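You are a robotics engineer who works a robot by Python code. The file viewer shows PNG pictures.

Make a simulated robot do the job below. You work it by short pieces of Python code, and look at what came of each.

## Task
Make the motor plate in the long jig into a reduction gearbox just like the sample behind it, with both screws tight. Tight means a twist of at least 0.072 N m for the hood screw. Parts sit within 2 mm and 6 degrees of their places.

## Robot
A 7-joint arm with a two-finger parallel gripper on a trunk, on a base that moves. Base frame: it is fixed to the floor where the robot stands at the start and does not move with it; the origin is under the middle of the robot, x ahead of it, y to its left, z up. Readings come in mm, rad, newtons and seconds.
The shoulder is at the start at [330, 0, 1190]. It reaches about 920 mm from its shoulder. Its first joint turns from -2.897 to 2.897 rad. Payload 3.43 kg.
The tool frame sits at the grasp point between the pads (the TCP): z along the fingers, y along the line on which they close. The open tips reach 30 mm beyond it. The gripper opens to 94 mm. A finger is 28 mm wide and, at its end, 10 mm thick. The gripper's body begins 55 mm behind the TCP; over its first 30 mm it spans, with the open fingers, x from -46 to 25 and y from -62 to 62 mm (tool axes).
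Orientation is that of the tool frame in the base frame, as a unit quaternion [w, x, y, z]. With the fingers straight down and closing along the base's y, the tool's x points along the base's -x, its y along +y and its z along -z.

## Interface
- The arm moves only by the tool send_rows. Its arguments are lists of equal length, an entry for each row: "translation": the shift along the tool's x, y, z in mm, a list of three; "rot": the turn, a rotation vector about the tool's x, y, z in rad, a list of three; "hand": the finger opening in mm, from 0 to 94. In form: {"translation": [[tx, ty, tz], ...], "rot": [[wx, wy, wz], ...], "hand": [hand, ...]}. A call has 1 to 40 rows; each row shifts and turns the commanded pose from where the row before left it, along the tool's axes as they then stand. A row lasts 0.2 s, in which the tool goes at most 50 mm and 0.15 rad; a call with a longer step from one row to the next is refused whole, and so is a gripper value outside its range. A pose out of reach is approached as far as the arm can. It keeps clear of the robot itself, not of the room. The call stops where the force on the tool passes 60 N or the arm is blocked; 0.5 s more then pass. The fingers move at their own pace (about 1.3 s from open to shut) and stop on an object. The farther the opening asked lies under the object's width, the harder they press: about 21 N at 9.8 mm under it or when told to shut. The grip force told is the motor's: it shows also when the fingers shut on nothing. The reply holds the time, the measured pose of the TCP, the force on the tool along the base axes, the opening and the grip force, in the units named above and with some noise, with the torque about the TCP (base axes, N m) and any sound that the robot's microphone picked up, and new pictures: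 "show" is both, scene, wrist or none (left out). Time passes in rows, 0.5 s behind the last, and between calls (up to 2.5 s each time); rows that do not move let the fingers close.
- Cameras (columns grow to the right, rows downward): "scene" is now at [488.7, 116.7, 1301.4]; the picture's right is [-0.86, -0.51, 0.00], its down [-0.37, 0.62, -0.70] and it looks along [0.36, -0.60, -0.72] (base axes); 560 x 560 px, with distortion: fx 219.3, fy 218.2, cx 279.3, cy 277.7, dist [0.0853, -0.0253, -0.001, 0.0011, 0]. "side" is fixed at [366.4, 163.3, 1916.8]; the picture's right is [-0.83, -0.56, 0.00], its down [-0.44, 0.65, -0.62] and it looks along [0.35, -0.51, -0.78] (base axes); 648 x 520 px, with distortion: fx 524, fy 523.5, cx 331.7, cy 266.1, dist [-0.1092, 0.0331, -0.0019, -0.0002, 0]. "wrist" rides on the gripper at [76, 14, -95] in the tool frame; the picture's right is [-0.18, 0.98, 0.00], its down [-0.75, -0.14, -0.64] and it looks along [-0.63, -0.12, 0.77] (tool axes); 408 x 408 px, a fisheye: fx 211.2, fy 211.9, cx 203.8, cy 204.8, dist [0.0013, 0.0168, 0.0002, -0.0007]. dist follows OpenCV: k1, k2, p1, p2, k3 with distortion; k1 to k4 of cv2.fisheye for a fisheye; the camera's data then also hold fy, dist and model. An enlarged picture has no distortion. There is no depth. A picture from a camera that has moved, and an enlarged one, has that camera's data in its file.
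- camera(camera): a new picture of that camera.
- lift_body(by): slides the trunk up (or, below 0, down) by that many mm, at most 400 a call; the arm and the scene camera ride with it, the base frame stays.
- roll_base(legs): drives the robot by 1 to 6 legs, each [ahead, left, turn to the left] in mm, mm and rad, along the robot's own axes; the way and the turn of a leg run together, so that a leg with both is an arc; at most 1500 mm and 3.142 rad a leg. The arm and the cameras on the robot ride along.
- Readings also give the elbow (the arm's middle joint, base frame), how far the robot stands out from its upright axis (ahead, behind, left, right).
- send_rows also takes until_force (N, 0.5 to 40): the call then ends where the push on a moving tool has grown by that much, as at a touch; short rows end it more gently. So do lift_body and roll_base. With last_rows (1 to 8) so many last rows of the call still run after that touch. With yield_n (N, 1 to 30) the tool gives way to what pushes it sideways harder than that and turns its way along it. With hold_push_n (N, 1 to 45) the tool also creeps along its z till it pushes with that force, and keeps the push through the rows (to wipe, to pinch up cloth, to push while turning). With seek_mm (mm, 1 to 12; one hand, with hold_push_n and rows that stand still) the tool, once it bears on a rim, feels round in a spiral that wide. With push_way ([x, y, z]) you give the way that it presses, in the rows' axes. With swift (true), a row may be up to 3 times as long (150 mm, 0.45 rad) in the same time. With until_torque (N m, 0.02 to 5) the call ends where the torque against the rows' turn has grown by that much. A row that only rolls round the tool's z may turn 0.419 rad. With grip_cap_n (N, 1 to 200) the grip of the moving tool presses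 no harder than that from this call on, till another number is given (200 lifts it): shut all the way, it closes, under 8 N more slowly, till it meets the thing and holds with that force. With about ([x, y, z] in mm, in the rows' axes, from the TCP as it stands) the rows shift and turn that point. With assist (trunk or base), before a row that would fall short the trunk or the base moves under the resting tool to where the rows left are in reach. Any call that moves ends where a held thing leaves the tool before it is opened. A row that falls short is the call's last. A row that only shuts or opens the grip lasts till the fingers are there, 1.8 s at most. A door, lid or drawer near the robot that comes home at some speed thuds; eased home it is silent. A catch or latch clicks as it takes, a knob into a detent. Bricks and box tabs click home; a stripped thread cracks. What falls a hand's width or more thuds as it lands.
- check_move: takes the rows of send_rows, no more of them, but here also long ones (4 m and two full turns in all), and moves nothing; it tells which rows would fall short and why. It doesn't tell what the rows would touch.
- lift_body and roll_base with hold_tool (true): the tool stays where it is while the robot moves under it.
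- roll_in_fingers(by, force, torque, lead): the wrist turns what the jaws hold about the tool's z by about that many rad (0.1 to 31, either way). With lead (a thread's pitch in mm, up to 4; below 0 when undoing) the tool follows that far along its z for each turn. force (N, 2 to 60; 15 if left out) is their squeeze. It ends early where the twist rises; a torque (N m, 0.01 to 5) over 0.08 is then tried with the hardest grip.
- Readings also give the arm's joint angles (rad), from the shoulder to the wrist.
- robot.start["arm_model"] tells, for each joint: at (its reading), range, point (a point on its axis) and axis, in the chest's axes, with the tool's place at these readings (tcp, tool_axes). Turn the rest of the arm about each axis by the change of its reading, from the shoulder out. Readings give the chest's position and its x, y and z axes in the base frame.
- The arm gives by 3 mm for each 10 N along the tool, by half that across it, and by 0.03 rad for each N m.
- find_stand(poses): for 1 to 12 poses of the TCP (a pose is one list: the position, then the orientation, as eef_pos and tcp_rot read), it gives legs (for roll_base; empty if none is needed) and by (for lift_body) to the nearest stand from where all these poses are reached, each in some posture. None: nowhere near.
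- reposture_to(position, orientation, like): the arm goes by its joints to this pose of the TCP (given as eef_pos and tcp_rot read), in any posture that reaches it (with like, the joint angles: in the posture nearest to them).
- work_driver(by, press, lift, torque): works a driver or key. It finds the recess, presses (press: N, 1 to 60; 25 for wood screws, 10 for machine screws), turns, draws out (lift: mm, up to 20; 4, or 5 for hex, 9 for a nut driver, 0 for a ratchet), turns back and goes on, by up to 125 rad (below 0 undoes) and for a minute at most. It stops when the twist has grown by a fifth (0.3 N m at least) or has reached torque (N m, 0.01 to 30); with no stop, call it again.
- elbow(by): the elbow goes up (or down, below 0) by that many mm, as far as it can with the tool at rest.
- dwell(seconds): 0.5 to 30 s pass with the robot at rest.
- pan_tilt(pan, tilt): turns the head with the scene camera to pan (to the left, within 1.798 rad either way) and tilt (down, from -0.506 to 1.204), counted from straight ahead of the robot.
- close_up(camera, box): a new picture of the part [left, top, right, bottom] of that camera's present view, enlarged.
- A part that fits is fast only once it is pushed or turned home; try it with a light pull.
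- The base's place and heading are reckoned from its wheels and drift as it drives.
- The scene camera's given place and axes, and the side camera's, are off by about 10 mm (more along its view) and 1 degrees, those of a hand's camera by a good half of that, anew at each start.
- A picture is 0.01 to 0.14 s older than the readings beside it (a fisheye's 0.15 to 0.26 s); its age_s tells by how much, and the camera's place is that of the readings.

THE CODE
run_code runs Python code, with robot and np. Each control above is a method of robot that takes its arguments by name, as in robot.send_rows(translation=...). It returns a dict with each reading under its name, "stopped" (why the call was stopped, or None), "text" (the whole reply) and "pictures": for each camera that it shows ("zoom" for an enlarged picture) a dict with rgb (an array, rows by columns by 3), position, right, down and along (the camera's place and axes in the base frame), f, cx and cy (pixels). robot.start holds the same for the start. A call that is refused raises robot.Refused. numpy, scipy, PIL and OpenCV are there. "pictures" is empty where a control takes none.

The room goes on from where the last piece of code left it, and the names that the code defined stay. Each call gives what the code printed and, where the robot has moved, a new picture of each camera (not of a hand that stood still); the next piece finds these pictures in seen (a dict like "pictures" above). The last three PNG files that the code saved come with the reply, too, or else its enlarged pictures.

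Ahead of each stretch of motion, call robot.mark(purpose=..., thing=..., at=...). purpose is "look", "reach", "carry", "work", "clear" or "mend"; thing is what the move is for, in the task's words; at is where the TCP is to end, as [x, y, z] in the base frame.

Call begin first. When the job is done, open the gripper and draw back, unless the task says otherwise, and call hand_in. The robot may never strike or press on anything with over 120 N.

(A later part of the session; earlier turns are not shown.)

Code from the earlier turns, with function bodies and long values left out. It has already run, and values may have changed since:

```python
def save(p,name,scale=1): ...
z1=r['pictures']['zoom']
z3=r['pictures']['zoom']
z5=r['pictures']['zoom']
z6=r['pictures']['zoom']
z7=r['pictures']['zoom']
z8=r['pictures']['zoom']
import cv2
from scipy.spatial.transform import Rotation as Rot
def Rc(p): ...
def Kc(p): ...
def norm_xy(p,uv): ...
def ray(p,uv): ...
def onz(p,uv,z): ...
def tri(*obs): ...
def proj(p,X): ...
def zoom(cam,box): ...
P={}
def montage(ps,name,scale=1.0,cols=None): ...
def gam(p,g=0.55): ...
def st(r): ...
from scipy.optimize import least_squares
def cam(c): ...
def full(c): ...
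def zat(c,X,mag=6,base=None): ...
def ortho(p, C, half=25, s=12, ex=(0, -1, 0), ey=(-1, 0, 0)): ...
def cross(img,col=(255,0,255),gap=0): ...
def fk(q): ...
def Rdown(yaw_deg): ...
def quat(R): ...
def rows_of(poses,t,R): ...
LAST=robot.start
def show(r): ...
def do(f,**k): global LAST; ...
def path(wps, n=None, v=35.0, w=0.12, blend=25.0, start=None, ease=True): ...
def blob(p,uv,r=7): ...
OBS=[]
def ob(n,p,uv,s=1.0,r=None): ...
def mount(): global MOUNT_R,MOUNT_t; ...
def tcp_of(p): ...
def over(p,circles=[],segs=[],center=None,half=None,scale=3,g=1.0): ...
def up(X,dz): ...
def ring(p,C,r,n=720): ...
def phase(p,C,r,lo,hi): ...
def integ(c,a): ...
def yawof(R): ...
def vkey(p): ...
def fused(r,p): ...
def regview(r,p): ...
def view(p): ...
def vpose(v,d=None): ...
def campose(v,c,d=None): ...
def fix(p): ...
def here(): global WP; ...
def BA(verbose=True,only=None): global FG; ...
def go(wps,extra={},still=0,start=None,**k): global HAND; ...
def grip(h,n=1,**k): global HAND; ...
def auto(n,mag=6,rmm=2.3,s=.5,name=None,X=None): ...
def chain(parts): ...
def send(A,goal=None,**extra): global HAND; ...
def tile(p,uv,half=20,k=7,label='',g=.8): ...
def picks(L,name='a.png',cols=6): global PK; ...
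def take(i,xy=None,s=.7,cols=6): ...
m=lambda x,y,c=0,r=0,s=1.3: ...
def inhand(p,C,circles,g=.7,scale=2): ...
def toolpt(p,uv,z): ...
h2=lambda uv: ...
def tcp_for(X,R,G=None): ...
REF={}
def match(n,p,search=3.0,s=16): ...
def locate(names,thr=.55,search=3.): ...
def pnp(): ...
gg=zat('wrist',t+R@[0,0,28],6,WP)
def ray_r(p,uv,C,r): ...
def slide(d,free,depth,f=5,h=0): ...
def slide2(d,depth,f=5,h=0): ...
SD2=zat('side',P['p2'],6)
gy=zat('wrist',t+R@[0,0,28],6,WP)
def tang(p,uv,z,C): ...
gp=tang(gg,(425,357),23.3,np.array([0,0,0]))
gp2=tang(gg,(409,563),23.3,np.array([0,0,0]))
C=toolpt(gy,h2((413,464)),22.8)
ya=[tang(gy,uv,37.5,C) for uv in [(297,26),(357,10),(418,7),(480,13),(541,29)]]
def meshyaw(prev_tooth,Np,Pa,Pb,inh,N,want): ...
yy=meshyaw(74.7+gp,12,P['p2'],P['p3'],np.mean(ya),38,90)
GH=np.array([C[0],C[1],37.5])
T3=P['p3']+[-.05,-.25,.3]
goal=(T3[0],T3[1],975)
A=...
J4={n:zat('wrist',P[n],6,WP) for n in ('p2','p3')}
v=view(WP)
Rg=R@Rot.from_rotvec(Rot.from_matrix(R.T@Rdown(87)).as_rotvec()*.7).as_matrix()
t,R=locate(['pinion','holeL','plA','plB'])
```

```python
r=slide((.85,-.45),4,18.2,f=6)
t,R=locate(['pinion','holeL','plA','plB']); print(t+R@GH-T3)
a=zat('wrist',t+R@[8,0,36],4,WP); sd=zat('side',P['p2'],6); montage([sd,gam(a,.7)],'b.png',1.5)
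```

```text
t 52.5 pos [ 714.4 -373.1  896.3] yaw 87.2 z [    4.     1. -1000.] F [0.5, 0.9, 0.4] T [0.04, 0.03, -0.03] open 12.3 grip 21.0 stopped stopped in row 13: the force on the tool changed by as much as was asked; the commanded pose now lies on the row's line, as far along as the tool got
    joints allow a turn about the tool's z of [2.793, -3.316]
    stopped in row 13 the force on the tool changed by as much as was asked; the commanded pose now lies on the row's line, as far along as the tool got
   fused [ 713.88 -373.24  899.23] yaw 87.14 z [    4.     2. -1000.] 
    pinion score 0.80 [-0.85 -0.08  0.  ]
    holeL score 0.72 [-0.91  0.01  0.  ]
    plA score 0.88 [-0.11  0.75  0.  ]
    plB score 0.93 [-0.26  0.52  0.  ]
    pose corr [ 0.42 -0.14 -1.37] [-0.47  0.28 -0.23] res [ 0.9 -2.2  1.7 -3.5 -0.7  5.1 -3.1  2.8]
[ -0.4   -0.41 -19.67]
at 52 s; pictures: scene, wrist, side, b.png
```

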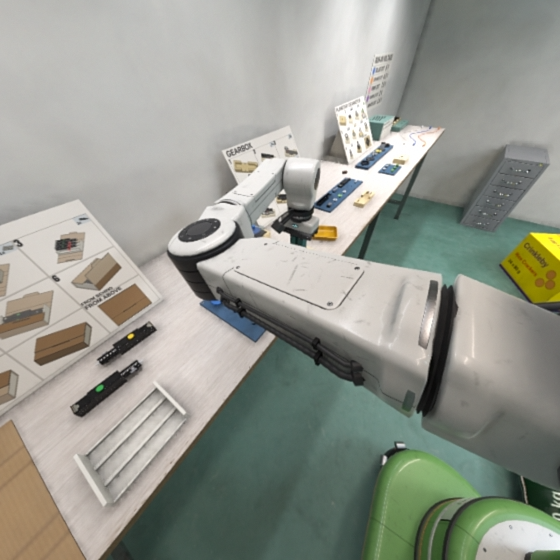

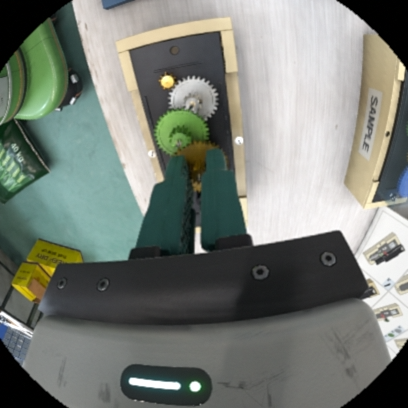

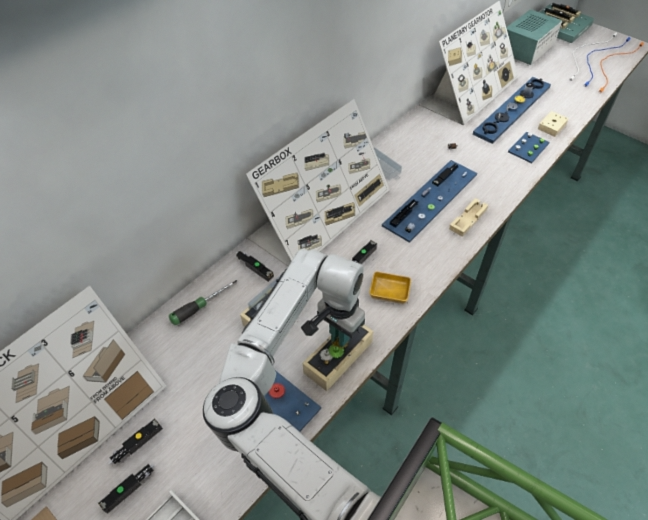

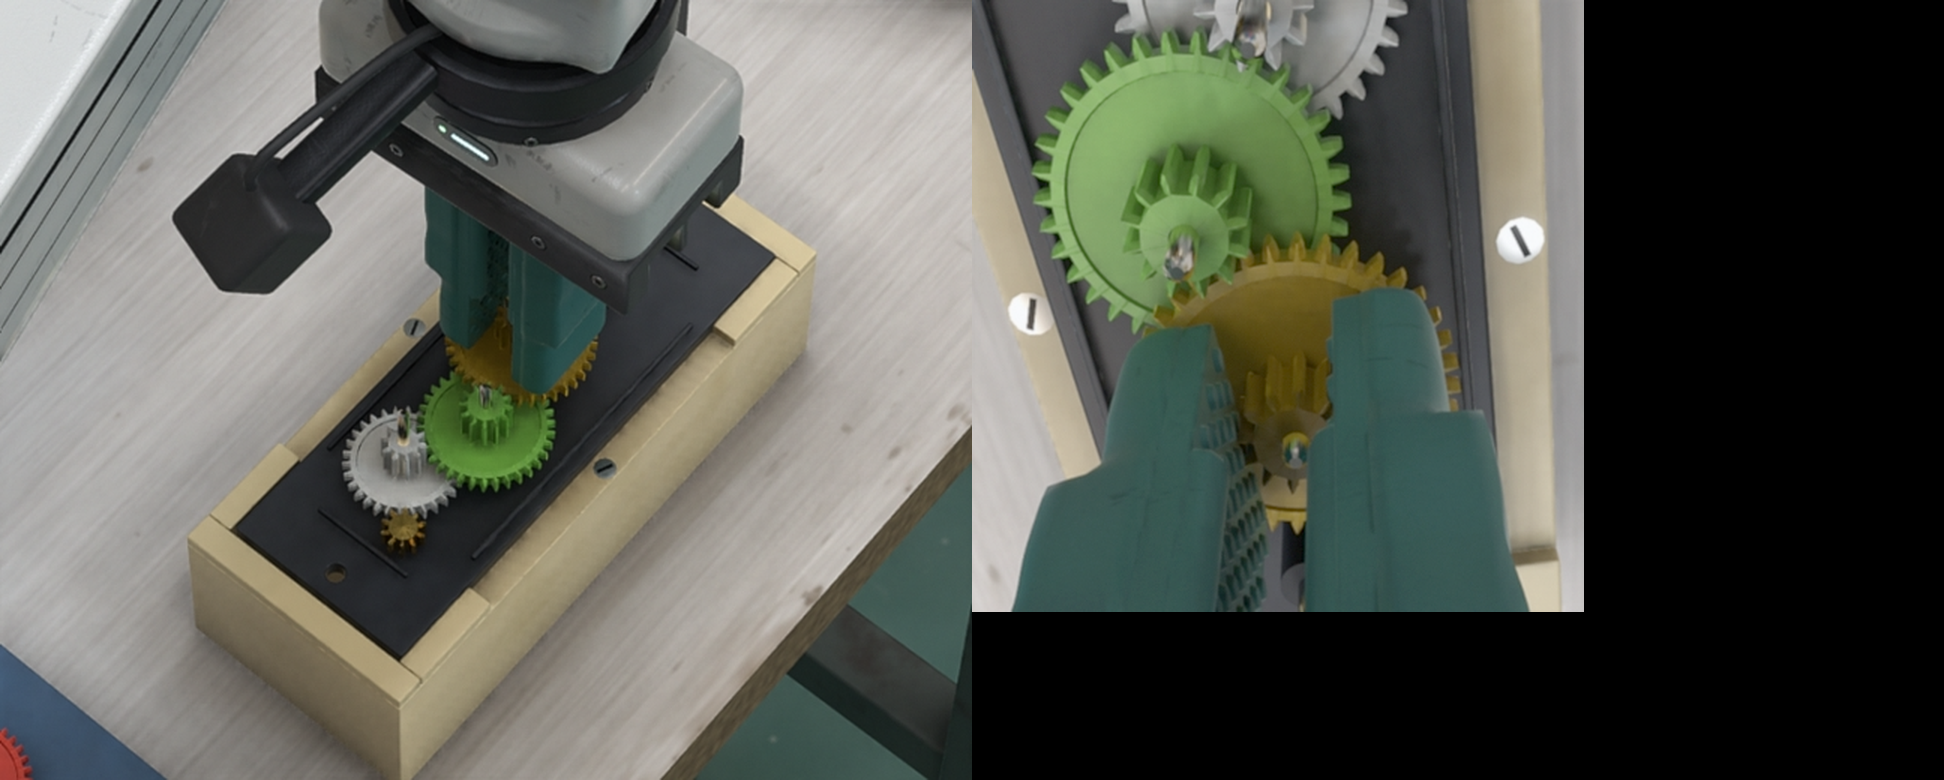

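```python
t,R=here(); YAWY=yawof(R)
robot.mark(purpose='clear',thing='yellow gear',at=list(map(float,up(t,40))))
r=grip(28)
goal=up(P['blue'],20); Rg=Rdown(85)
robot.mark(purpose='reach',thing='blue gear',at=list(map(float,goal)))
r=go([(up(t,48),R,28),((832,-173,925),Rg,28),(up(goal,42),Rg,28),(up(goal,14),Rg,28)],v=26,blend=22)
t,R=here()
V6={n:auto(n) for n in ('blue','red')}
t,R=pnp(); print(t,R.T@(P['blue']-t))
SD3=zat('side',P['p3'],6)
assert np.hypot(*(P['blue']-t)[:2])<3
r=go([(goal,R,28)],n=4)
r=grip(0)
t,R=here()
gb=zat('wrist',t+R@[0,0,32],5,WP)
montage([inhand(gb,(0,0,20),[(0,1.55),(0,6),(20.3,22.5)]),SD3],'a.png')
```

```text
t 53.2 pos [ 712.9 -374.   896.6] yaw 87.2 z [    4.     1. -1000.] F [0.6, 0.3, 0.1] T [-0.01, 0.0, -0.01] open 28.3 grip 0.1 stopped None
    mean force [0.46, 0.74, 0.64]
    joints allow a turn about the tool's z of [2.793, -3.316]
t 57.2 pos [ 850.6 -143.3  867.3] yaw 85.1 z [   -8.     0. -1000.] F [0.1, 0.5, -0.2] T [0.02, -0.02, 0.04] open 28.3 grip 0.1 stopped None
    joints allow a turn about the tool's z of [2.269, -4.014]
   fused [ 850.68 -142.77  869.68] yaw 85.12 z [   -9.    -1. -1000.]  err to goal [ 0.04 -1.01 -0.01]
blue pred [202.74 210.3 ] found [198.86 215.14]
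red pred [222.24 190.37] found [219.44 189.89]
    pose corr [0.73 0.65 0.36] [-0.81  0.83  2.36] res [-0.3 -0.9  0.7  1.5]
[ 851.4  -142.12  870.05] [ 0.38 -0.44 34.36]
t 58.2 pos [ 850.4 -141.2  853.6] yaw 85.1 z [   -8.     0. -1000.] F [-0.9, 0.5, 0.3] T [0.01, -0.04, -0.01] open 28.3 grip 0.0 stopped None
    joints allow a turn about the tool's z of [2.269, -4.014]
   fused [ 850.46 -141.88  855.72] yaw 85.11 z [  -10.    -0. -1000.]  err to goal [-0.19 -0.12  0.03]
t 59.2 pos [ 850.2 -140.1  852.9] yaw 85.1 z [   -3.     3. -1000.] F [1.1, -0.2, 0.1] T [-0.02, -0.06, 0.01] open 10.8 grip 20.8 stopped None
    mean force [0.32, -0.02, 0.07]
    joints allow a turn about the tool's z of [2.269, -4.014]
at 59 s; pictures: scene, wrist, side, a.png
```

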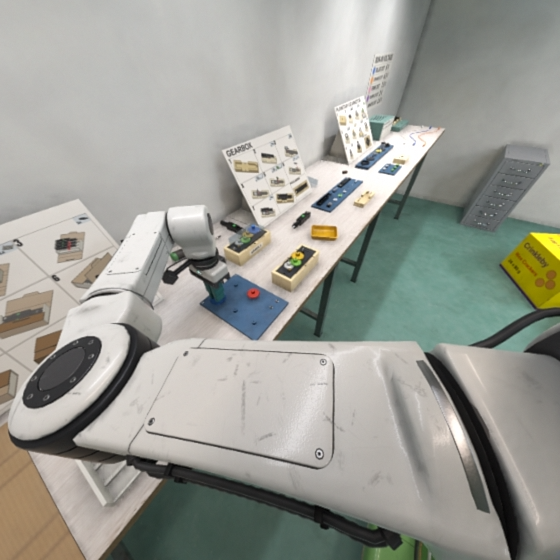

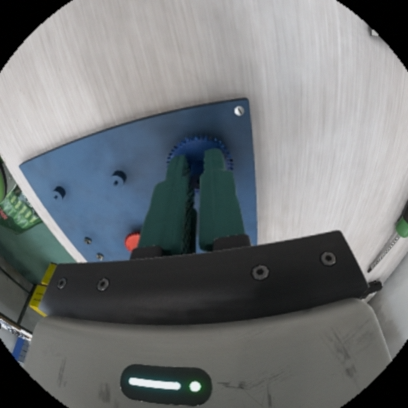

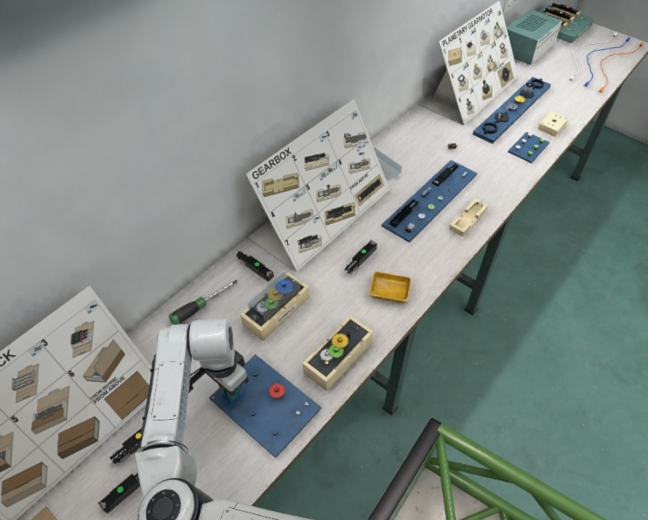

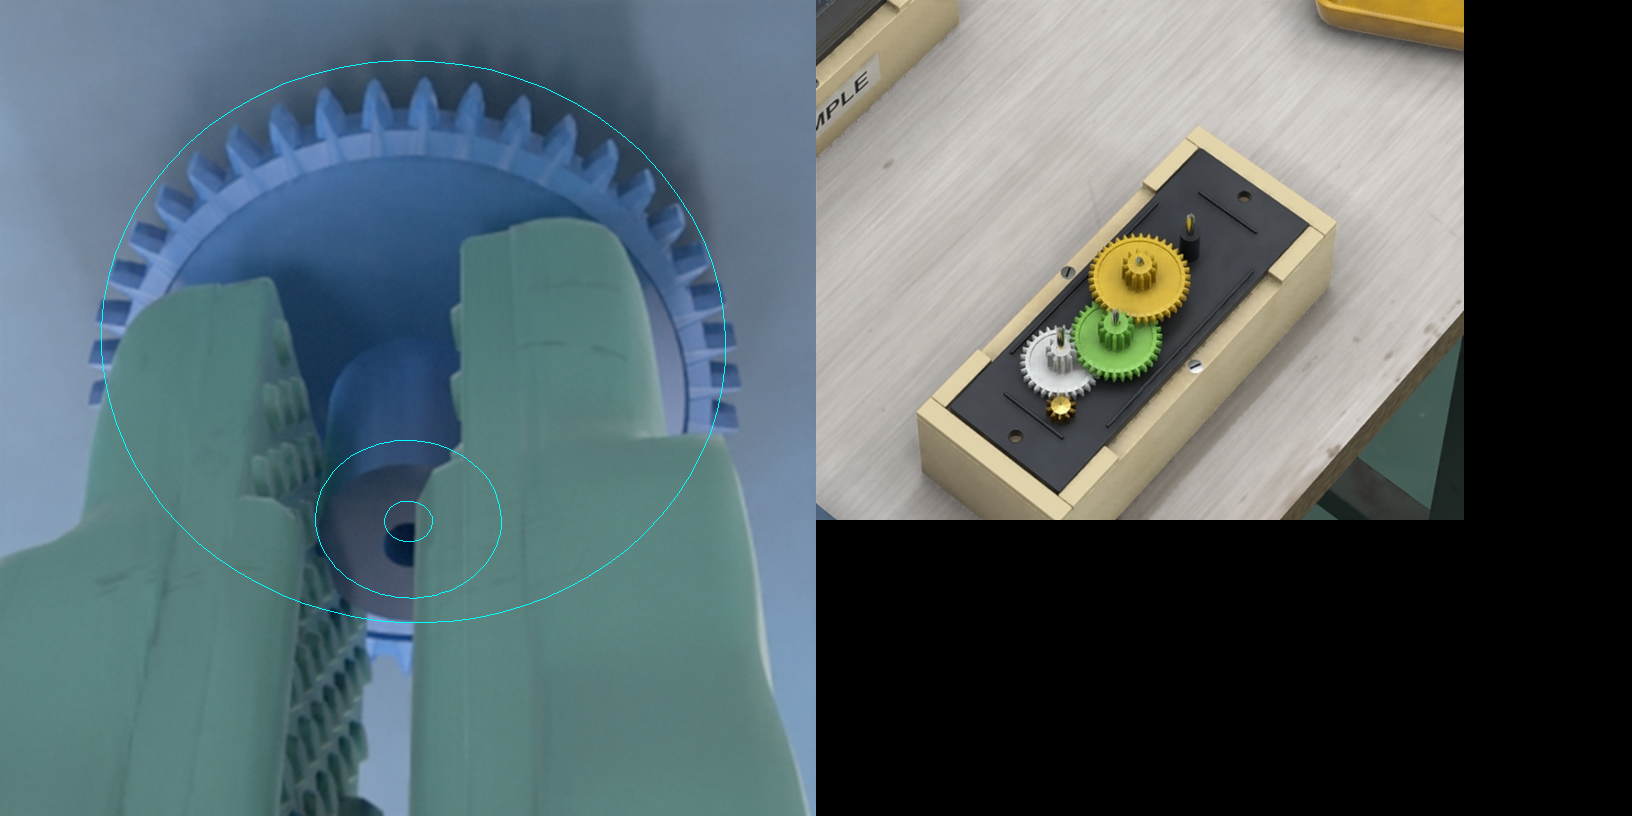

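```python
def fitgear(p,tips,N,bore,H,z0):
    t,R=vpose(view(p)); q=fix(p); r=N/2+1
    def res(x):
        a=np.radians(x[3])+np.arange(len(tips))*2*np.pi/N
        X=np.c_[x[0]+r*np.cos(a),x[1]+r*np.sin(a),0*a+x[2]]
        return np.r_[(proj(q,t+X@R.T)-h2(tips)).ravel(),(proj(q,t+R@[x[0],x[1],x[2]-x[4]])[0]-h2(bore))*2,(x[4]-H)/1]
    s=least_squares(res,[0,0,z0,-25,H]); return s.x,np.std(s.fun)
print(fitgear(gy,[(192,82),(241,50),(297,26),(357,10),(418,7),(480,13),(541,29),(596,54),(644,86)],38,(413,464),14.5,37))
print(fitgear(gg,[(217,119),(267,88),(320,65),(380,54),(440,52),(500,61),(556,82),(607,111)],33,(415,468),14.5,37))
x,e=fitgear(gb,[(192,152),(232,125),(277,103),(324,87),(374,78),(425,77),(475,82),(525,95),(572,114),(614,139),(652,169)],43,(407,544),20.3,40); print(x,e)
yp=tang(gy,(420,352),23.3,np.array([.28,0,0])); yp2=tang(gy,(408,564),23.3,np.array([.28,0,0])); print(yp,yp2)
yb=meshyaw(YAWY+(yp+yp2-180)/2,12,P['p3'],P['p4'],-x[3],43,86); print(yb)
```

```text
(array([  0.46,   0.03,  35.89, -25.6 ,  13.4 ]), np.float64(0.45164342467564883))
(array([ -0.3 ,  -0.05,  37.98, -27.83,  14.67]), np.float64(0.3202549053629867))
[  0.31   0.11  36.79 -27.84  19.93] 0.6051642558687081
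-15.079955986243327 164.93810680276454
90.07765491187939
at 59 s; pictures: none, as the robot has not moved
```

```python
t,R=here(); print(t)
picks([(n,zat('wrist',P[n],5,WP),None) for n in ('matscrew2','matc_near','scrA','scrB')]+[('blue',gb,h2((407,544)))])
```

```text
[ 850.72 -140.73  855.66]
at 59 s; pictures: a.png
```

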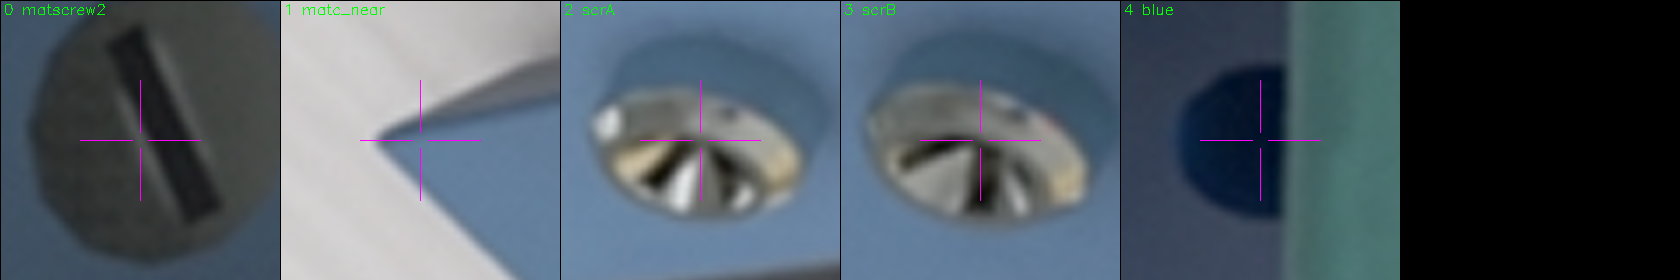

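```python
take(0,(163,124));take(1,(374,142),1.5);take(2,(692,178),1.5);take(3,(972,180),1.5);take(4,(1261,141))
t,R=pnp(); print(t,R.T@(P['blue']-t))
```

```text
pose corr [-0.14 -0.67 -1.96] [ 0.05  0.71 -1.12] res [-2.1  1.1 -0.1  0.6 -1.1 -1.  -1.6 -1.3  2.9 -0.5]
[ 850.58 -141.4   853.69] [-0.41  0.13 18.  ]
at 59 s; pictures: none, as the robot has not moved
```

```python
GH=np.array([-0.1,0.1,37.7]); T4=P['p4']+[-.1,-.25,.3]
robot.mark(purpose='carry',thing='blue gear',at=[709,-400.5,905])
t,R=here(); goal=(T4[0],T4[1],982)
A=chain([([(up(t,2),R,0)],dict(n=1,ease=False)),([(up(t,20),R,0)],dict(n=3,ease=False)),([(up(t,70),R,0),((745,-335,982),Rdown(yb-1),0),(goal,Rdown(yb),0)],dict(v=28,blend=45))])
for k in A: A[k].append([0,0,0] if k!='hand' else 0)
r=send(A,goal)
t,R=locate(['pinion','holeL','plA','plB'])
J5={n:zat('wrist',P[n],6,WP) for n in ('p3','p4')}
montage([over(J5['p4'],[(P['p4'],.7),(up(P['p4'],-3),1.45),(up(P['p4'],-12.5),3.5),(P['p3'],.7)],scale=2,g=.8),cross(ortho(fix(J5['p3']),up(P['p3'],-3),12,34),gap=10)],'a.png')
P['jsN']=onz(fix(z3),(372,287),P['jsF'][2])
picks([('jsF',zat('wrist',P['jsF'],5,WP),None),('jsN',zat('wrist',P['jsN'],5,WP),None),('jsN',z3,None),('jsF',J4['p3'],None),('jsN',J4['p3'],None)],'b.png')
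```

```text
t 63.6 pos [ 709.2 -402.1  983.6] yaw 89.9 z [   -3.    -3. -1000.] F [0.2, 0.4, 0.0] T [-0.01, 0.0, 0.03] open 10.8 grip 21.0 stopped None
    joints allow a turn about the tool's z of [2.793, -3.142]
   fused [ 709.02 -401.88  984.94] yaw 89.83 z [   -4.    -4. -1000.] [-0.05 -1.41  2.94]
    pinion score 0.00 None
    holeL score 0.72 [-2.54 -2.94  0.  ]
    plA score 0.87 [-1.84 -2.33  0.  ]
    plB score 0.93 [-1.75 -2.41  0.  ]
    pose corr [1.77 2.31 0.05] [ 0.75 -0.63 -0.57] res [ 2.3 -4.5 -0.4  0.8 -0.6  0.5]
at 64 s; pictures: scene, wrist, side, a.png, b.png
```

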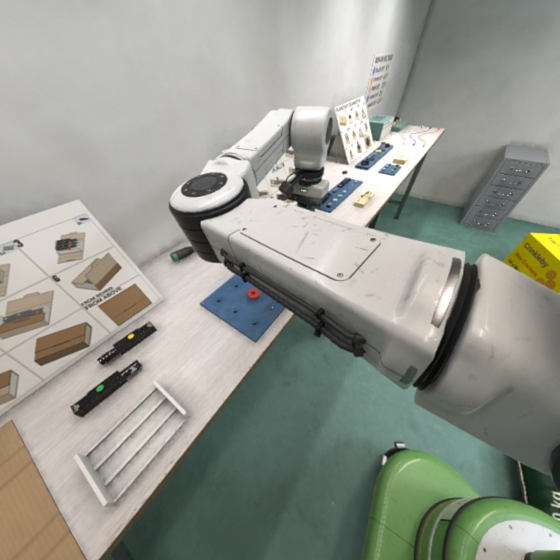

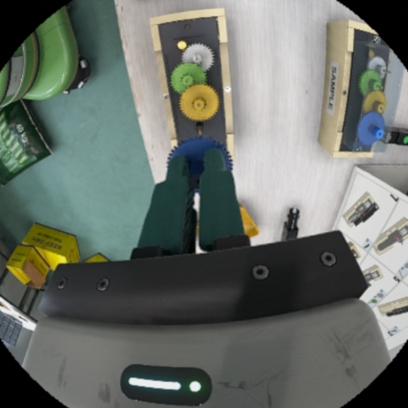

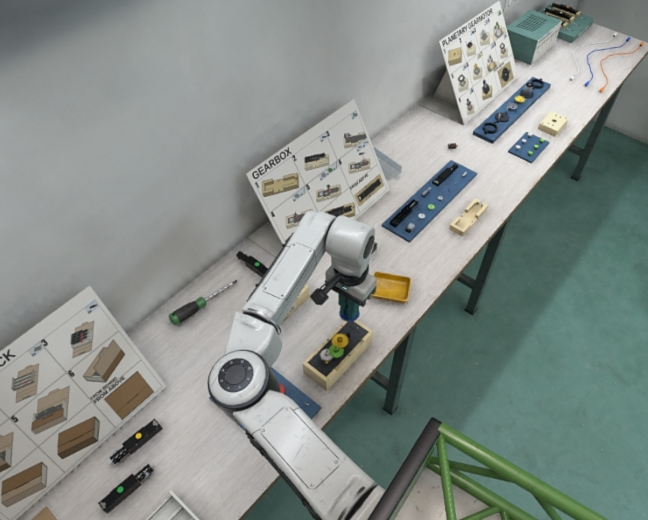

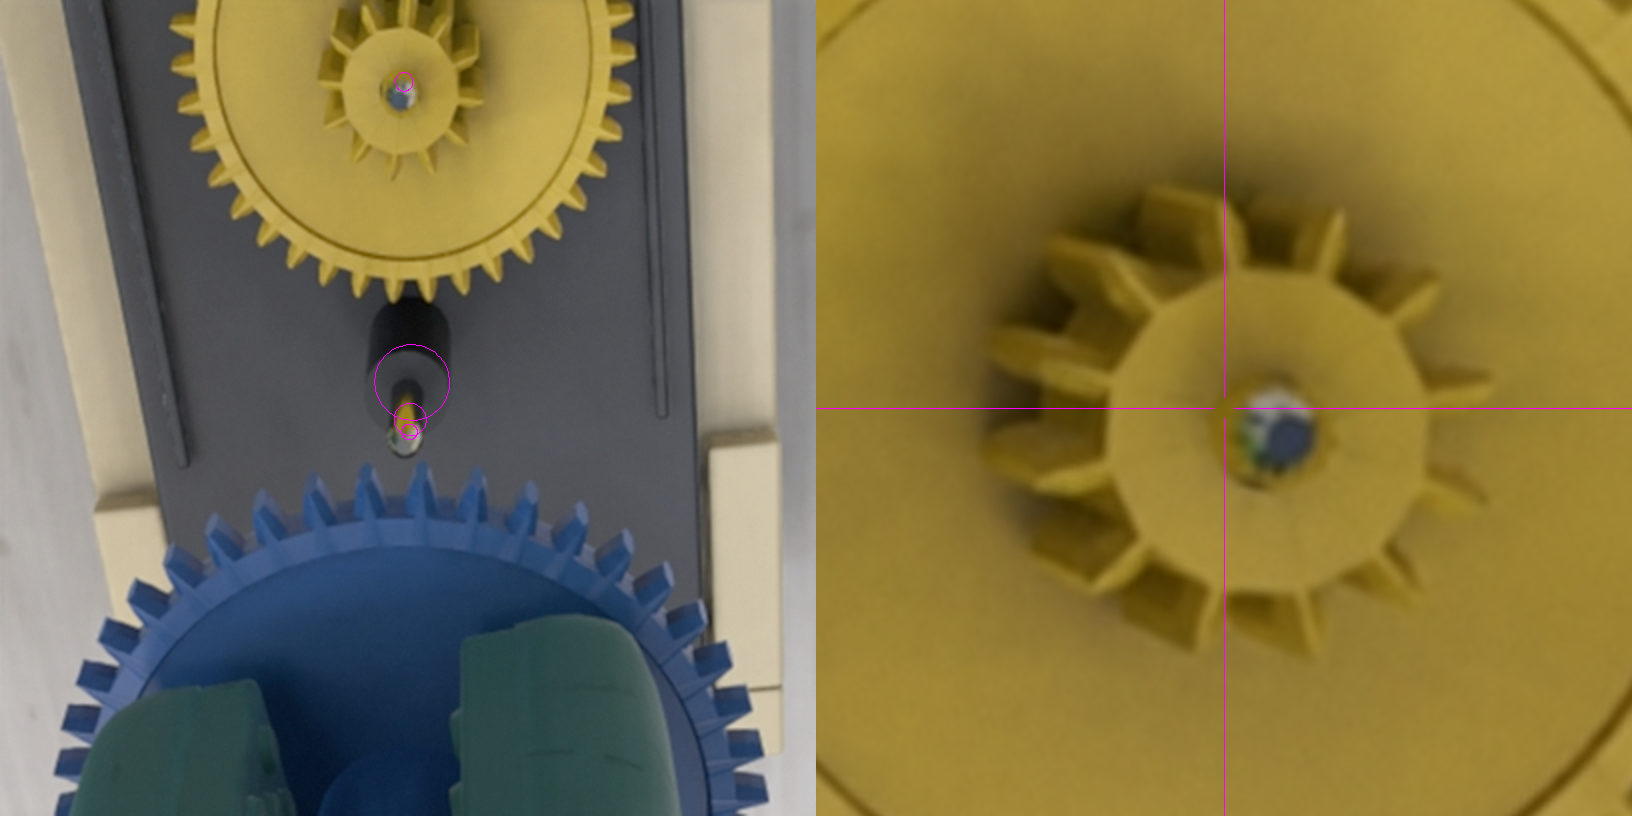

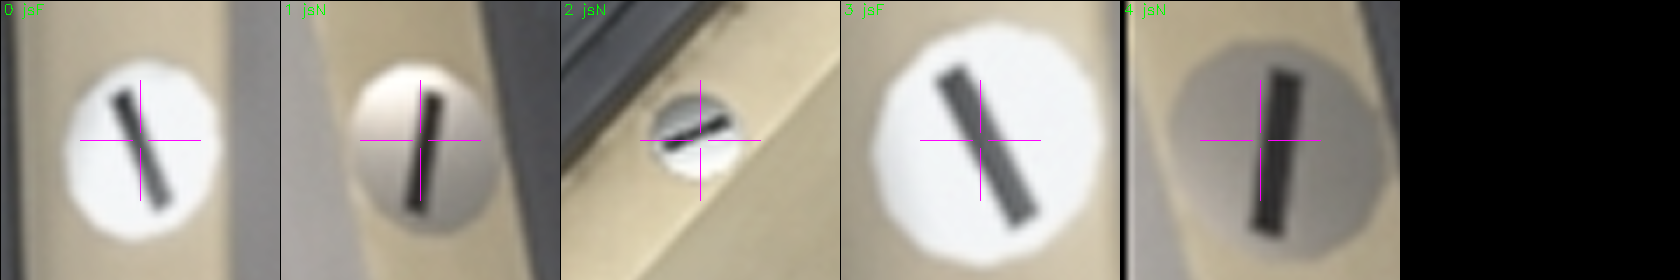

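```python
take(0,(142,150));take(1,(425,152));take(2,(697,134));take(3,(987,146));take(4,(1277,153))
def newref(n,p,uv,z,half):
    P[n]=onz(fix(p),uv,z); OBS[:]=[o for o in OBS if o[0]!=n]; ob(n,p,uv,.6); REF[n]=(p,half); print(n,P[n])
newref('rF',PK[0][1],[o for o in OBS if o[0]=='jsF' and o[1] is PK[0][1]][0][2],P['jsF'][2],4)
newref('rN',PK[1][1],[o for o in OBS if o[0]=='jsN' and o[1] is PK[1][1]][0][2],P['jsF'][2],4)
newref('yh',J5['p3'],proj(fix(J5['p3']),up(P['p3'],-3)+[-22/34,-43/34,0])[0],P['p3'][2]-3,5.5)
T4=(onz(fix(J5['p4']),h2((404,444)),880.3)+up(onz(fix(J5['p4']),h2((408,391)),867.3),13))/2; print(T4)
v=view(WP); t,R=vpose(v); t=t-[.6,.8,0]
Rg=R@Rot.from_rotvec(Rot.from_matrix(R.T@Rdown(90)).as_rotvec()*.6).as_matrix()
r=go([(tcp_for(up(T4,4),Rg),Rg,0)],v=14,start=(t,R),still=1)
t,R=locate(['rF','rN','yh'],search=4); print(t+R@GH-T4)
save(over(zat('wrist',t+R@[25,0,50],4,WP),[(P['yh'],4.75),(up(T4,-13),3.5)],scale=2,g=.8),'a.png')
```

```text
rF [ 744.93 -369.05  846.19]
rN [ 679.86 -362.56  846.19]
yh [ 714.21 -373.64  876.73]
[ 708.57 -400.9   880.3 ]
t 65.6 pos [ 709.5 -400.9  918.6] yaw 90.5 z [   -4.    -4. -1000.] F [0.4, -0.8, 0.3] T [0.03, -0.03, -0.02] open 10.8 grip 21.1 stopped None
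    joints allow a turn about the tool's z of [2.793, -3.316]
   fused [ 708.67 -400.7   920.73] yaw 90.38 z [   -4.    -3. -1000.]  err to goal [ 0.14  0.05 -1.27]
    rF score 0.88 [-0.46  1.    0.  ]
    rN score 0.77 [0.13 0.47 0.  ]
    yh score 0.76 [-0.03  1.05  0.  ]
    pose corr [ 0.12 -0.58  1.25] [ 0.28 -0.43 -1.14] res [ 1.   0.8 -0.6 -2.4 -0.2  1. ]
[ 0.19 -0.59  3.98]
at 66 s; pictures: scene, wrist, side, a.png
```

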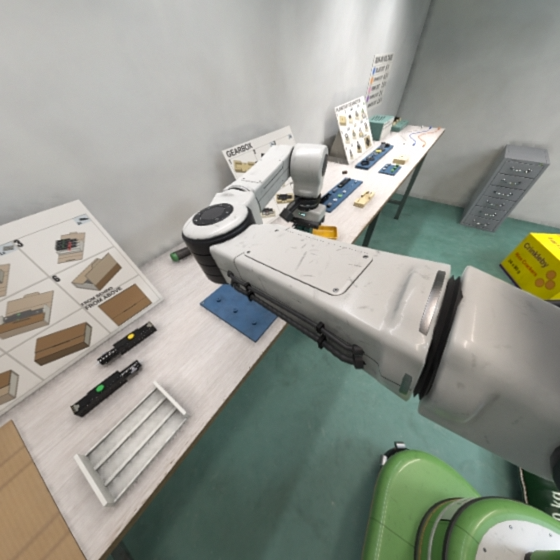

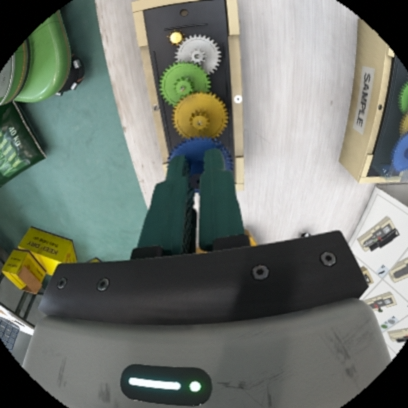

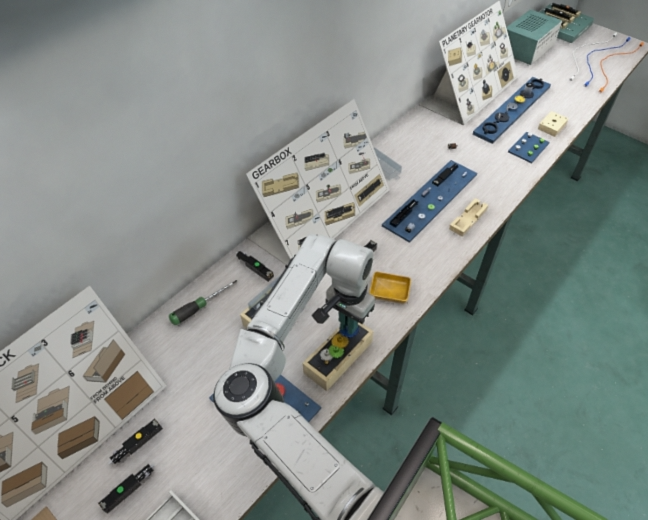

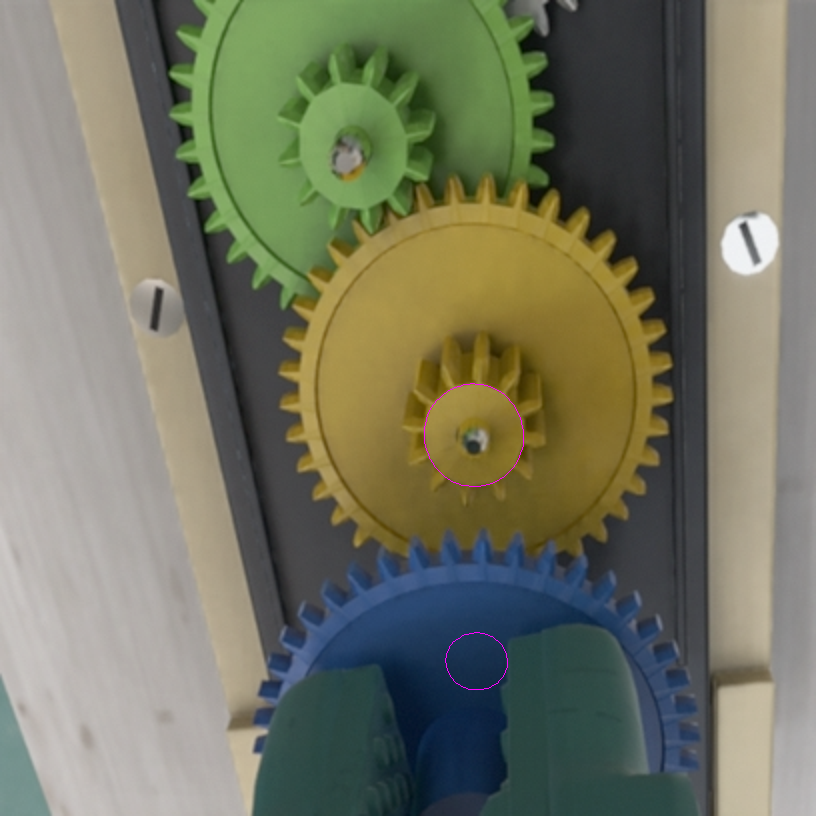

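```python
r=slide((-.15,.55),4,13.2,f=6)
t,R=locate(['rF','rN','yh'],search=4); print(t+R@GH-T4)
a=zat('wrist',t+R@[14,0,36],4,WP); sd=zat('side',P['p3'],6); montage([sd,gam(a,.7)],'b.png',1.5)
```

```text
t 68.5 pos [ 708.5 -399.8  904.5] yaw 90.5 z [   -3.    -3. -1000.] F [0.3, -0.2, 1.1] T [0.0, 0.04, 0.03] open 10.8 grip 21.0 stopped stopped in row 11: the force on the tool changed by as much as was asked; the commanded pose now lies on the row's line, as far along as the tool got
    joints allow a turn about the tool's z of [2.793, -3.316]
    stopped in row 11 the force on the tool changed by as much as was asked; the commanded pose now lies on the row's line, as far along as the tool got
   fused [ 708.53 -399.54  905.67] yaw 90.39 z [   -3.    -2. -1000.] 
    rF score 0.88 [0.03 0.68 0.  ]
    rN score 0.71 [-0.36 -0.19  0.  ]
    yh score 0.61 [-0.04  1.17  0.  ]
    pose corr [ 0.06 -0.71  0.2 ] [ 0.77  0.01 -0.74] res [-1.2 -0.3  0.1 -8.3  0.8  4.6]
[  0.     0.49 -12.13]
at 69 s; pictures: scene, wrist, side, b.png
```

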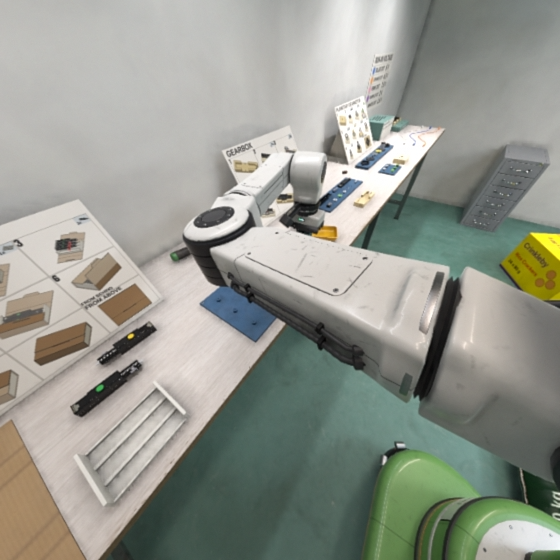

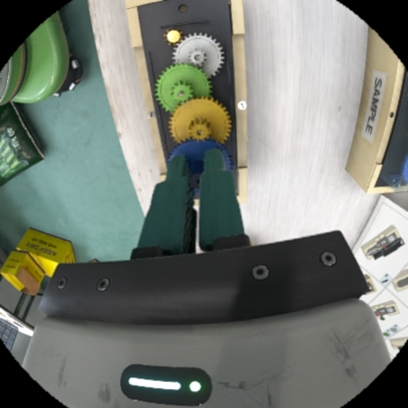

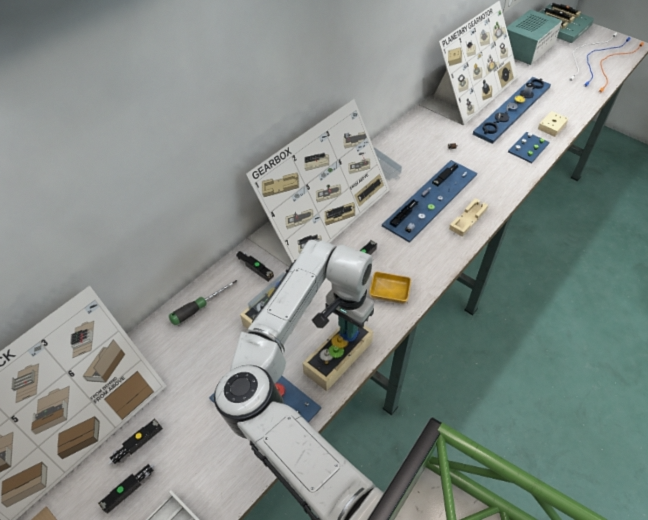

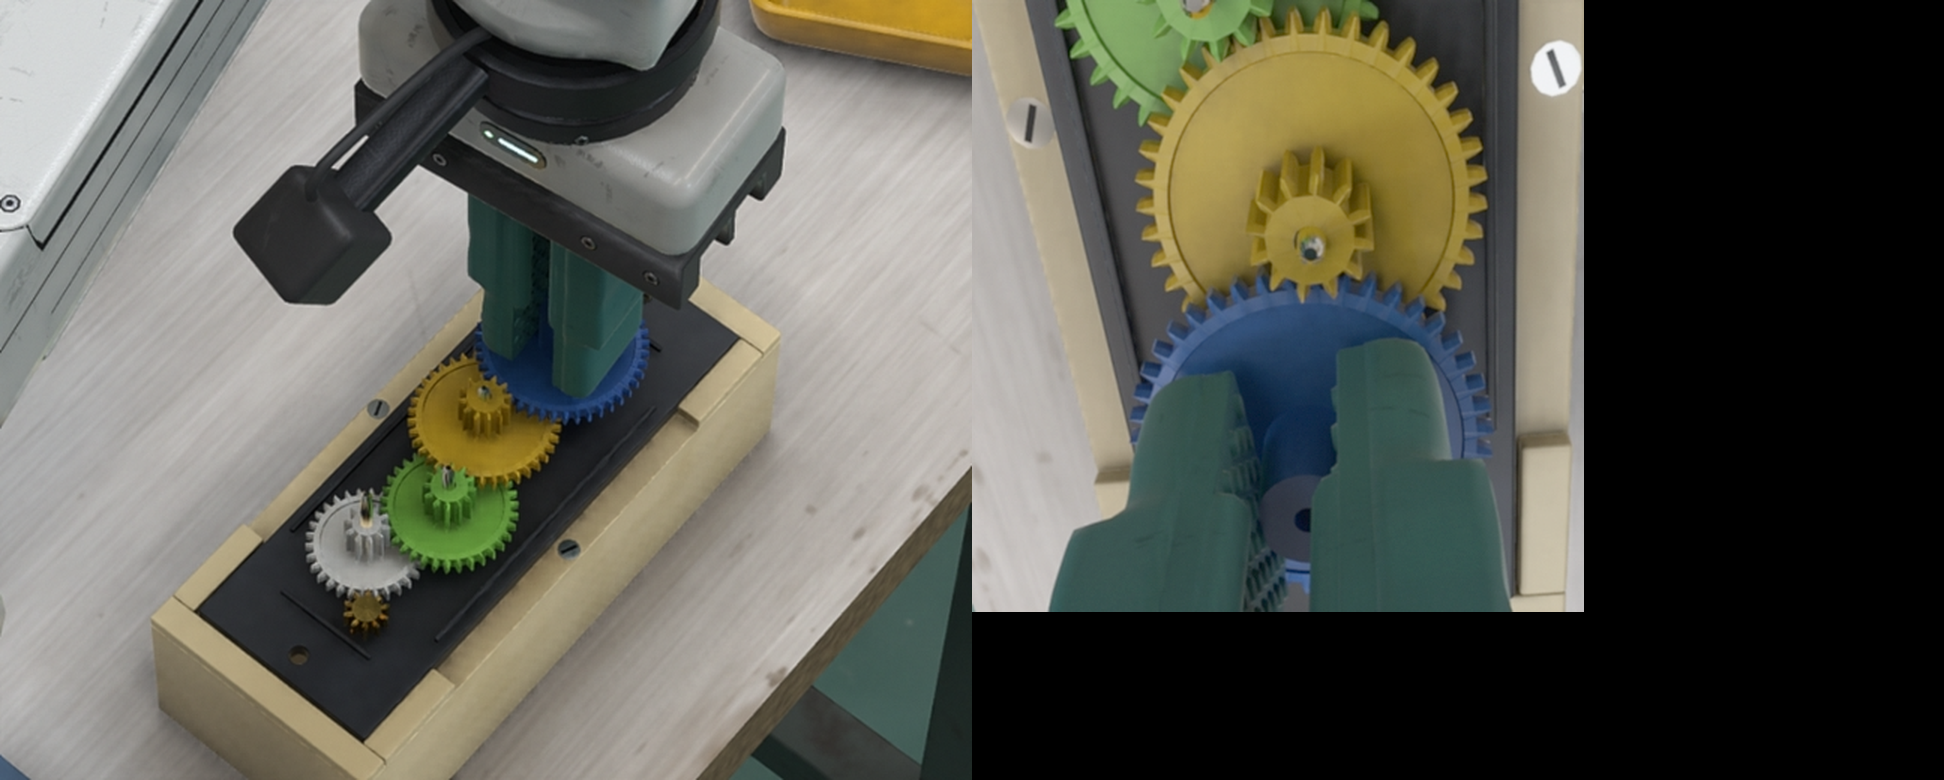

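```python
TZ=800.5
for n,uv,z in [('top near -y',(331,270),830),('top near +y',(268,309),830),('top far -y',(190,172),830),('bot near -y',(328,303),TZ),('bot near +y',(266,342),TZ),('tab hole',(303,328),802.5),('board',(267,392),TZ)]:
    print(n,onz(fix(z5),uv,z))
bl=onz(fix(z7),(247,498),TZ); print('board left foot',bl,'base back left',onz(fix(z7),(114,406),TZ))
S0=dict(robot.start['pictures']['scene']); S0['cam']='scene'
print('board top L',tri((fix(z7),(110,232)),(fix(S0),(222,150.5))),'top R',tri((fix(z7),(404,26)),(fix(S0),(289,126))))
o,d=ray(fix(z7),(404,26)); print(o+d*(-941-o[1])/d[1]); o,d=ray(fix(z7),(110,232)); print(o+d*(bl[1]-o[1])/d[1])
print('table edge',onz(fix(z1),(305,519),TZ),onz(fix(z1),(647,130),TZ),onz(fix(z8),(634,55),TZ),'wall',onz(fix(z6),(0,378),TZ),onz(fix(z6),(480,2),TZ))
sc=full('scene'); here()
def floor(p,C=(200,-700,0),half=1200,s=.33):
    im=ortho(fix(p),C,half,s); n=im.shape[0]
    for x in range(-1000,1500,250):
        v=int(n/2-(x-C[0])*s); cv2.line(im,(0,v),(n,v),(255,255,255),1); cv2.putText(im,'x%d'%x,(2,v-2),0,.4,(255,0,0))
    for y in range(-2000,1000,250):
        u=int(n/2-(y-C[1])*s); cv2.line(im,(u,0),(u,n),(255,255,255),1); cv2.putText(im,'y%d'%y,(u+2,12),0,.4,(255,0,0))
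    return im
montage([floor(S0),floor(WP)],'a.png')
montage([zoom('wrist',[0,20,130,150]),zoom('wrist',[0,110,100,210]),zoom('wrist',[0,210,120,330])],'b.png',1.3)
print(LAST['text'])
```

```text
top near -y [  919.95 -1028.09   830.  ]
top near +y [ 933.41 -974.81  830.  ]
top far -y [ 1041.61 -1060.08   830.  ]
bot near -y [  920.73 -1031.91   800.5 ]
bot near +y [ 934.09 -978.55  800.5 ]
tab hole [  920.83 -1000.65   802.5 ]
board [ 910.55 -940.01  800.5 ]
board left foot [ 952.16 -516.98  800.5 ] base back left [1142.42 -536.21  800.5 ]
board top L (array([1095.74, -528.42, 1068.07]), array([0.82, 0.82])) top R (array([1059.97, -952.86, 1063.68]), array([0.56, 0.56]))
[1051.98 -941.   1072.83]
[1084.8  -516.98 1081.59]
table edge [ 652.04 -102.08  800.5 ] [ 600.72 -633.38  800.5 ] [  426.32 -2466.98   800.5 ] wall [1177.06 -187.41  800.5 ] [1149.11 -475.09  800.5 ]
time: 68.5
eef_pos: [708.5, -399.8, 904.5]
tcp_rot: [0.0, 0.704, 0.71, -0.002]
wrist_force: [0.3, -0.2, 1.1]
ft_torque: [0.0, 0.04, 0.03]
opening: 10.8
finger_force: 21.0
joint angles: [0.087, 1.365, 1.515, 1.344, -1.361, -1.576, 0.14]
elbow: [687.5, -68.5, 1114.1]
joints allow a turn about the tool's z of: [2.793, -3.316]
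trunk travel left (down, up): [-384.0, 226.0]
robot x, y, heading: [0.2, 2.1, -0.001]
stands out: [815.0, 450.0, 290.0, 445.0]
chest position: [329.5, -0.5, 1188.8]
chest axes: [[1.0, 0.0, -0.0002], [0.0, 1.0, 0.0], [0.0002, 0.0, 1.0]]
head pan, tilt: [-1.035, 0.799]
stopped in row 11: the force on the tool changed by as much as was asked; the commanded pose now lies on the row's line, as far along as the tool got
at 69 s; pictures: a.png, b.png
```

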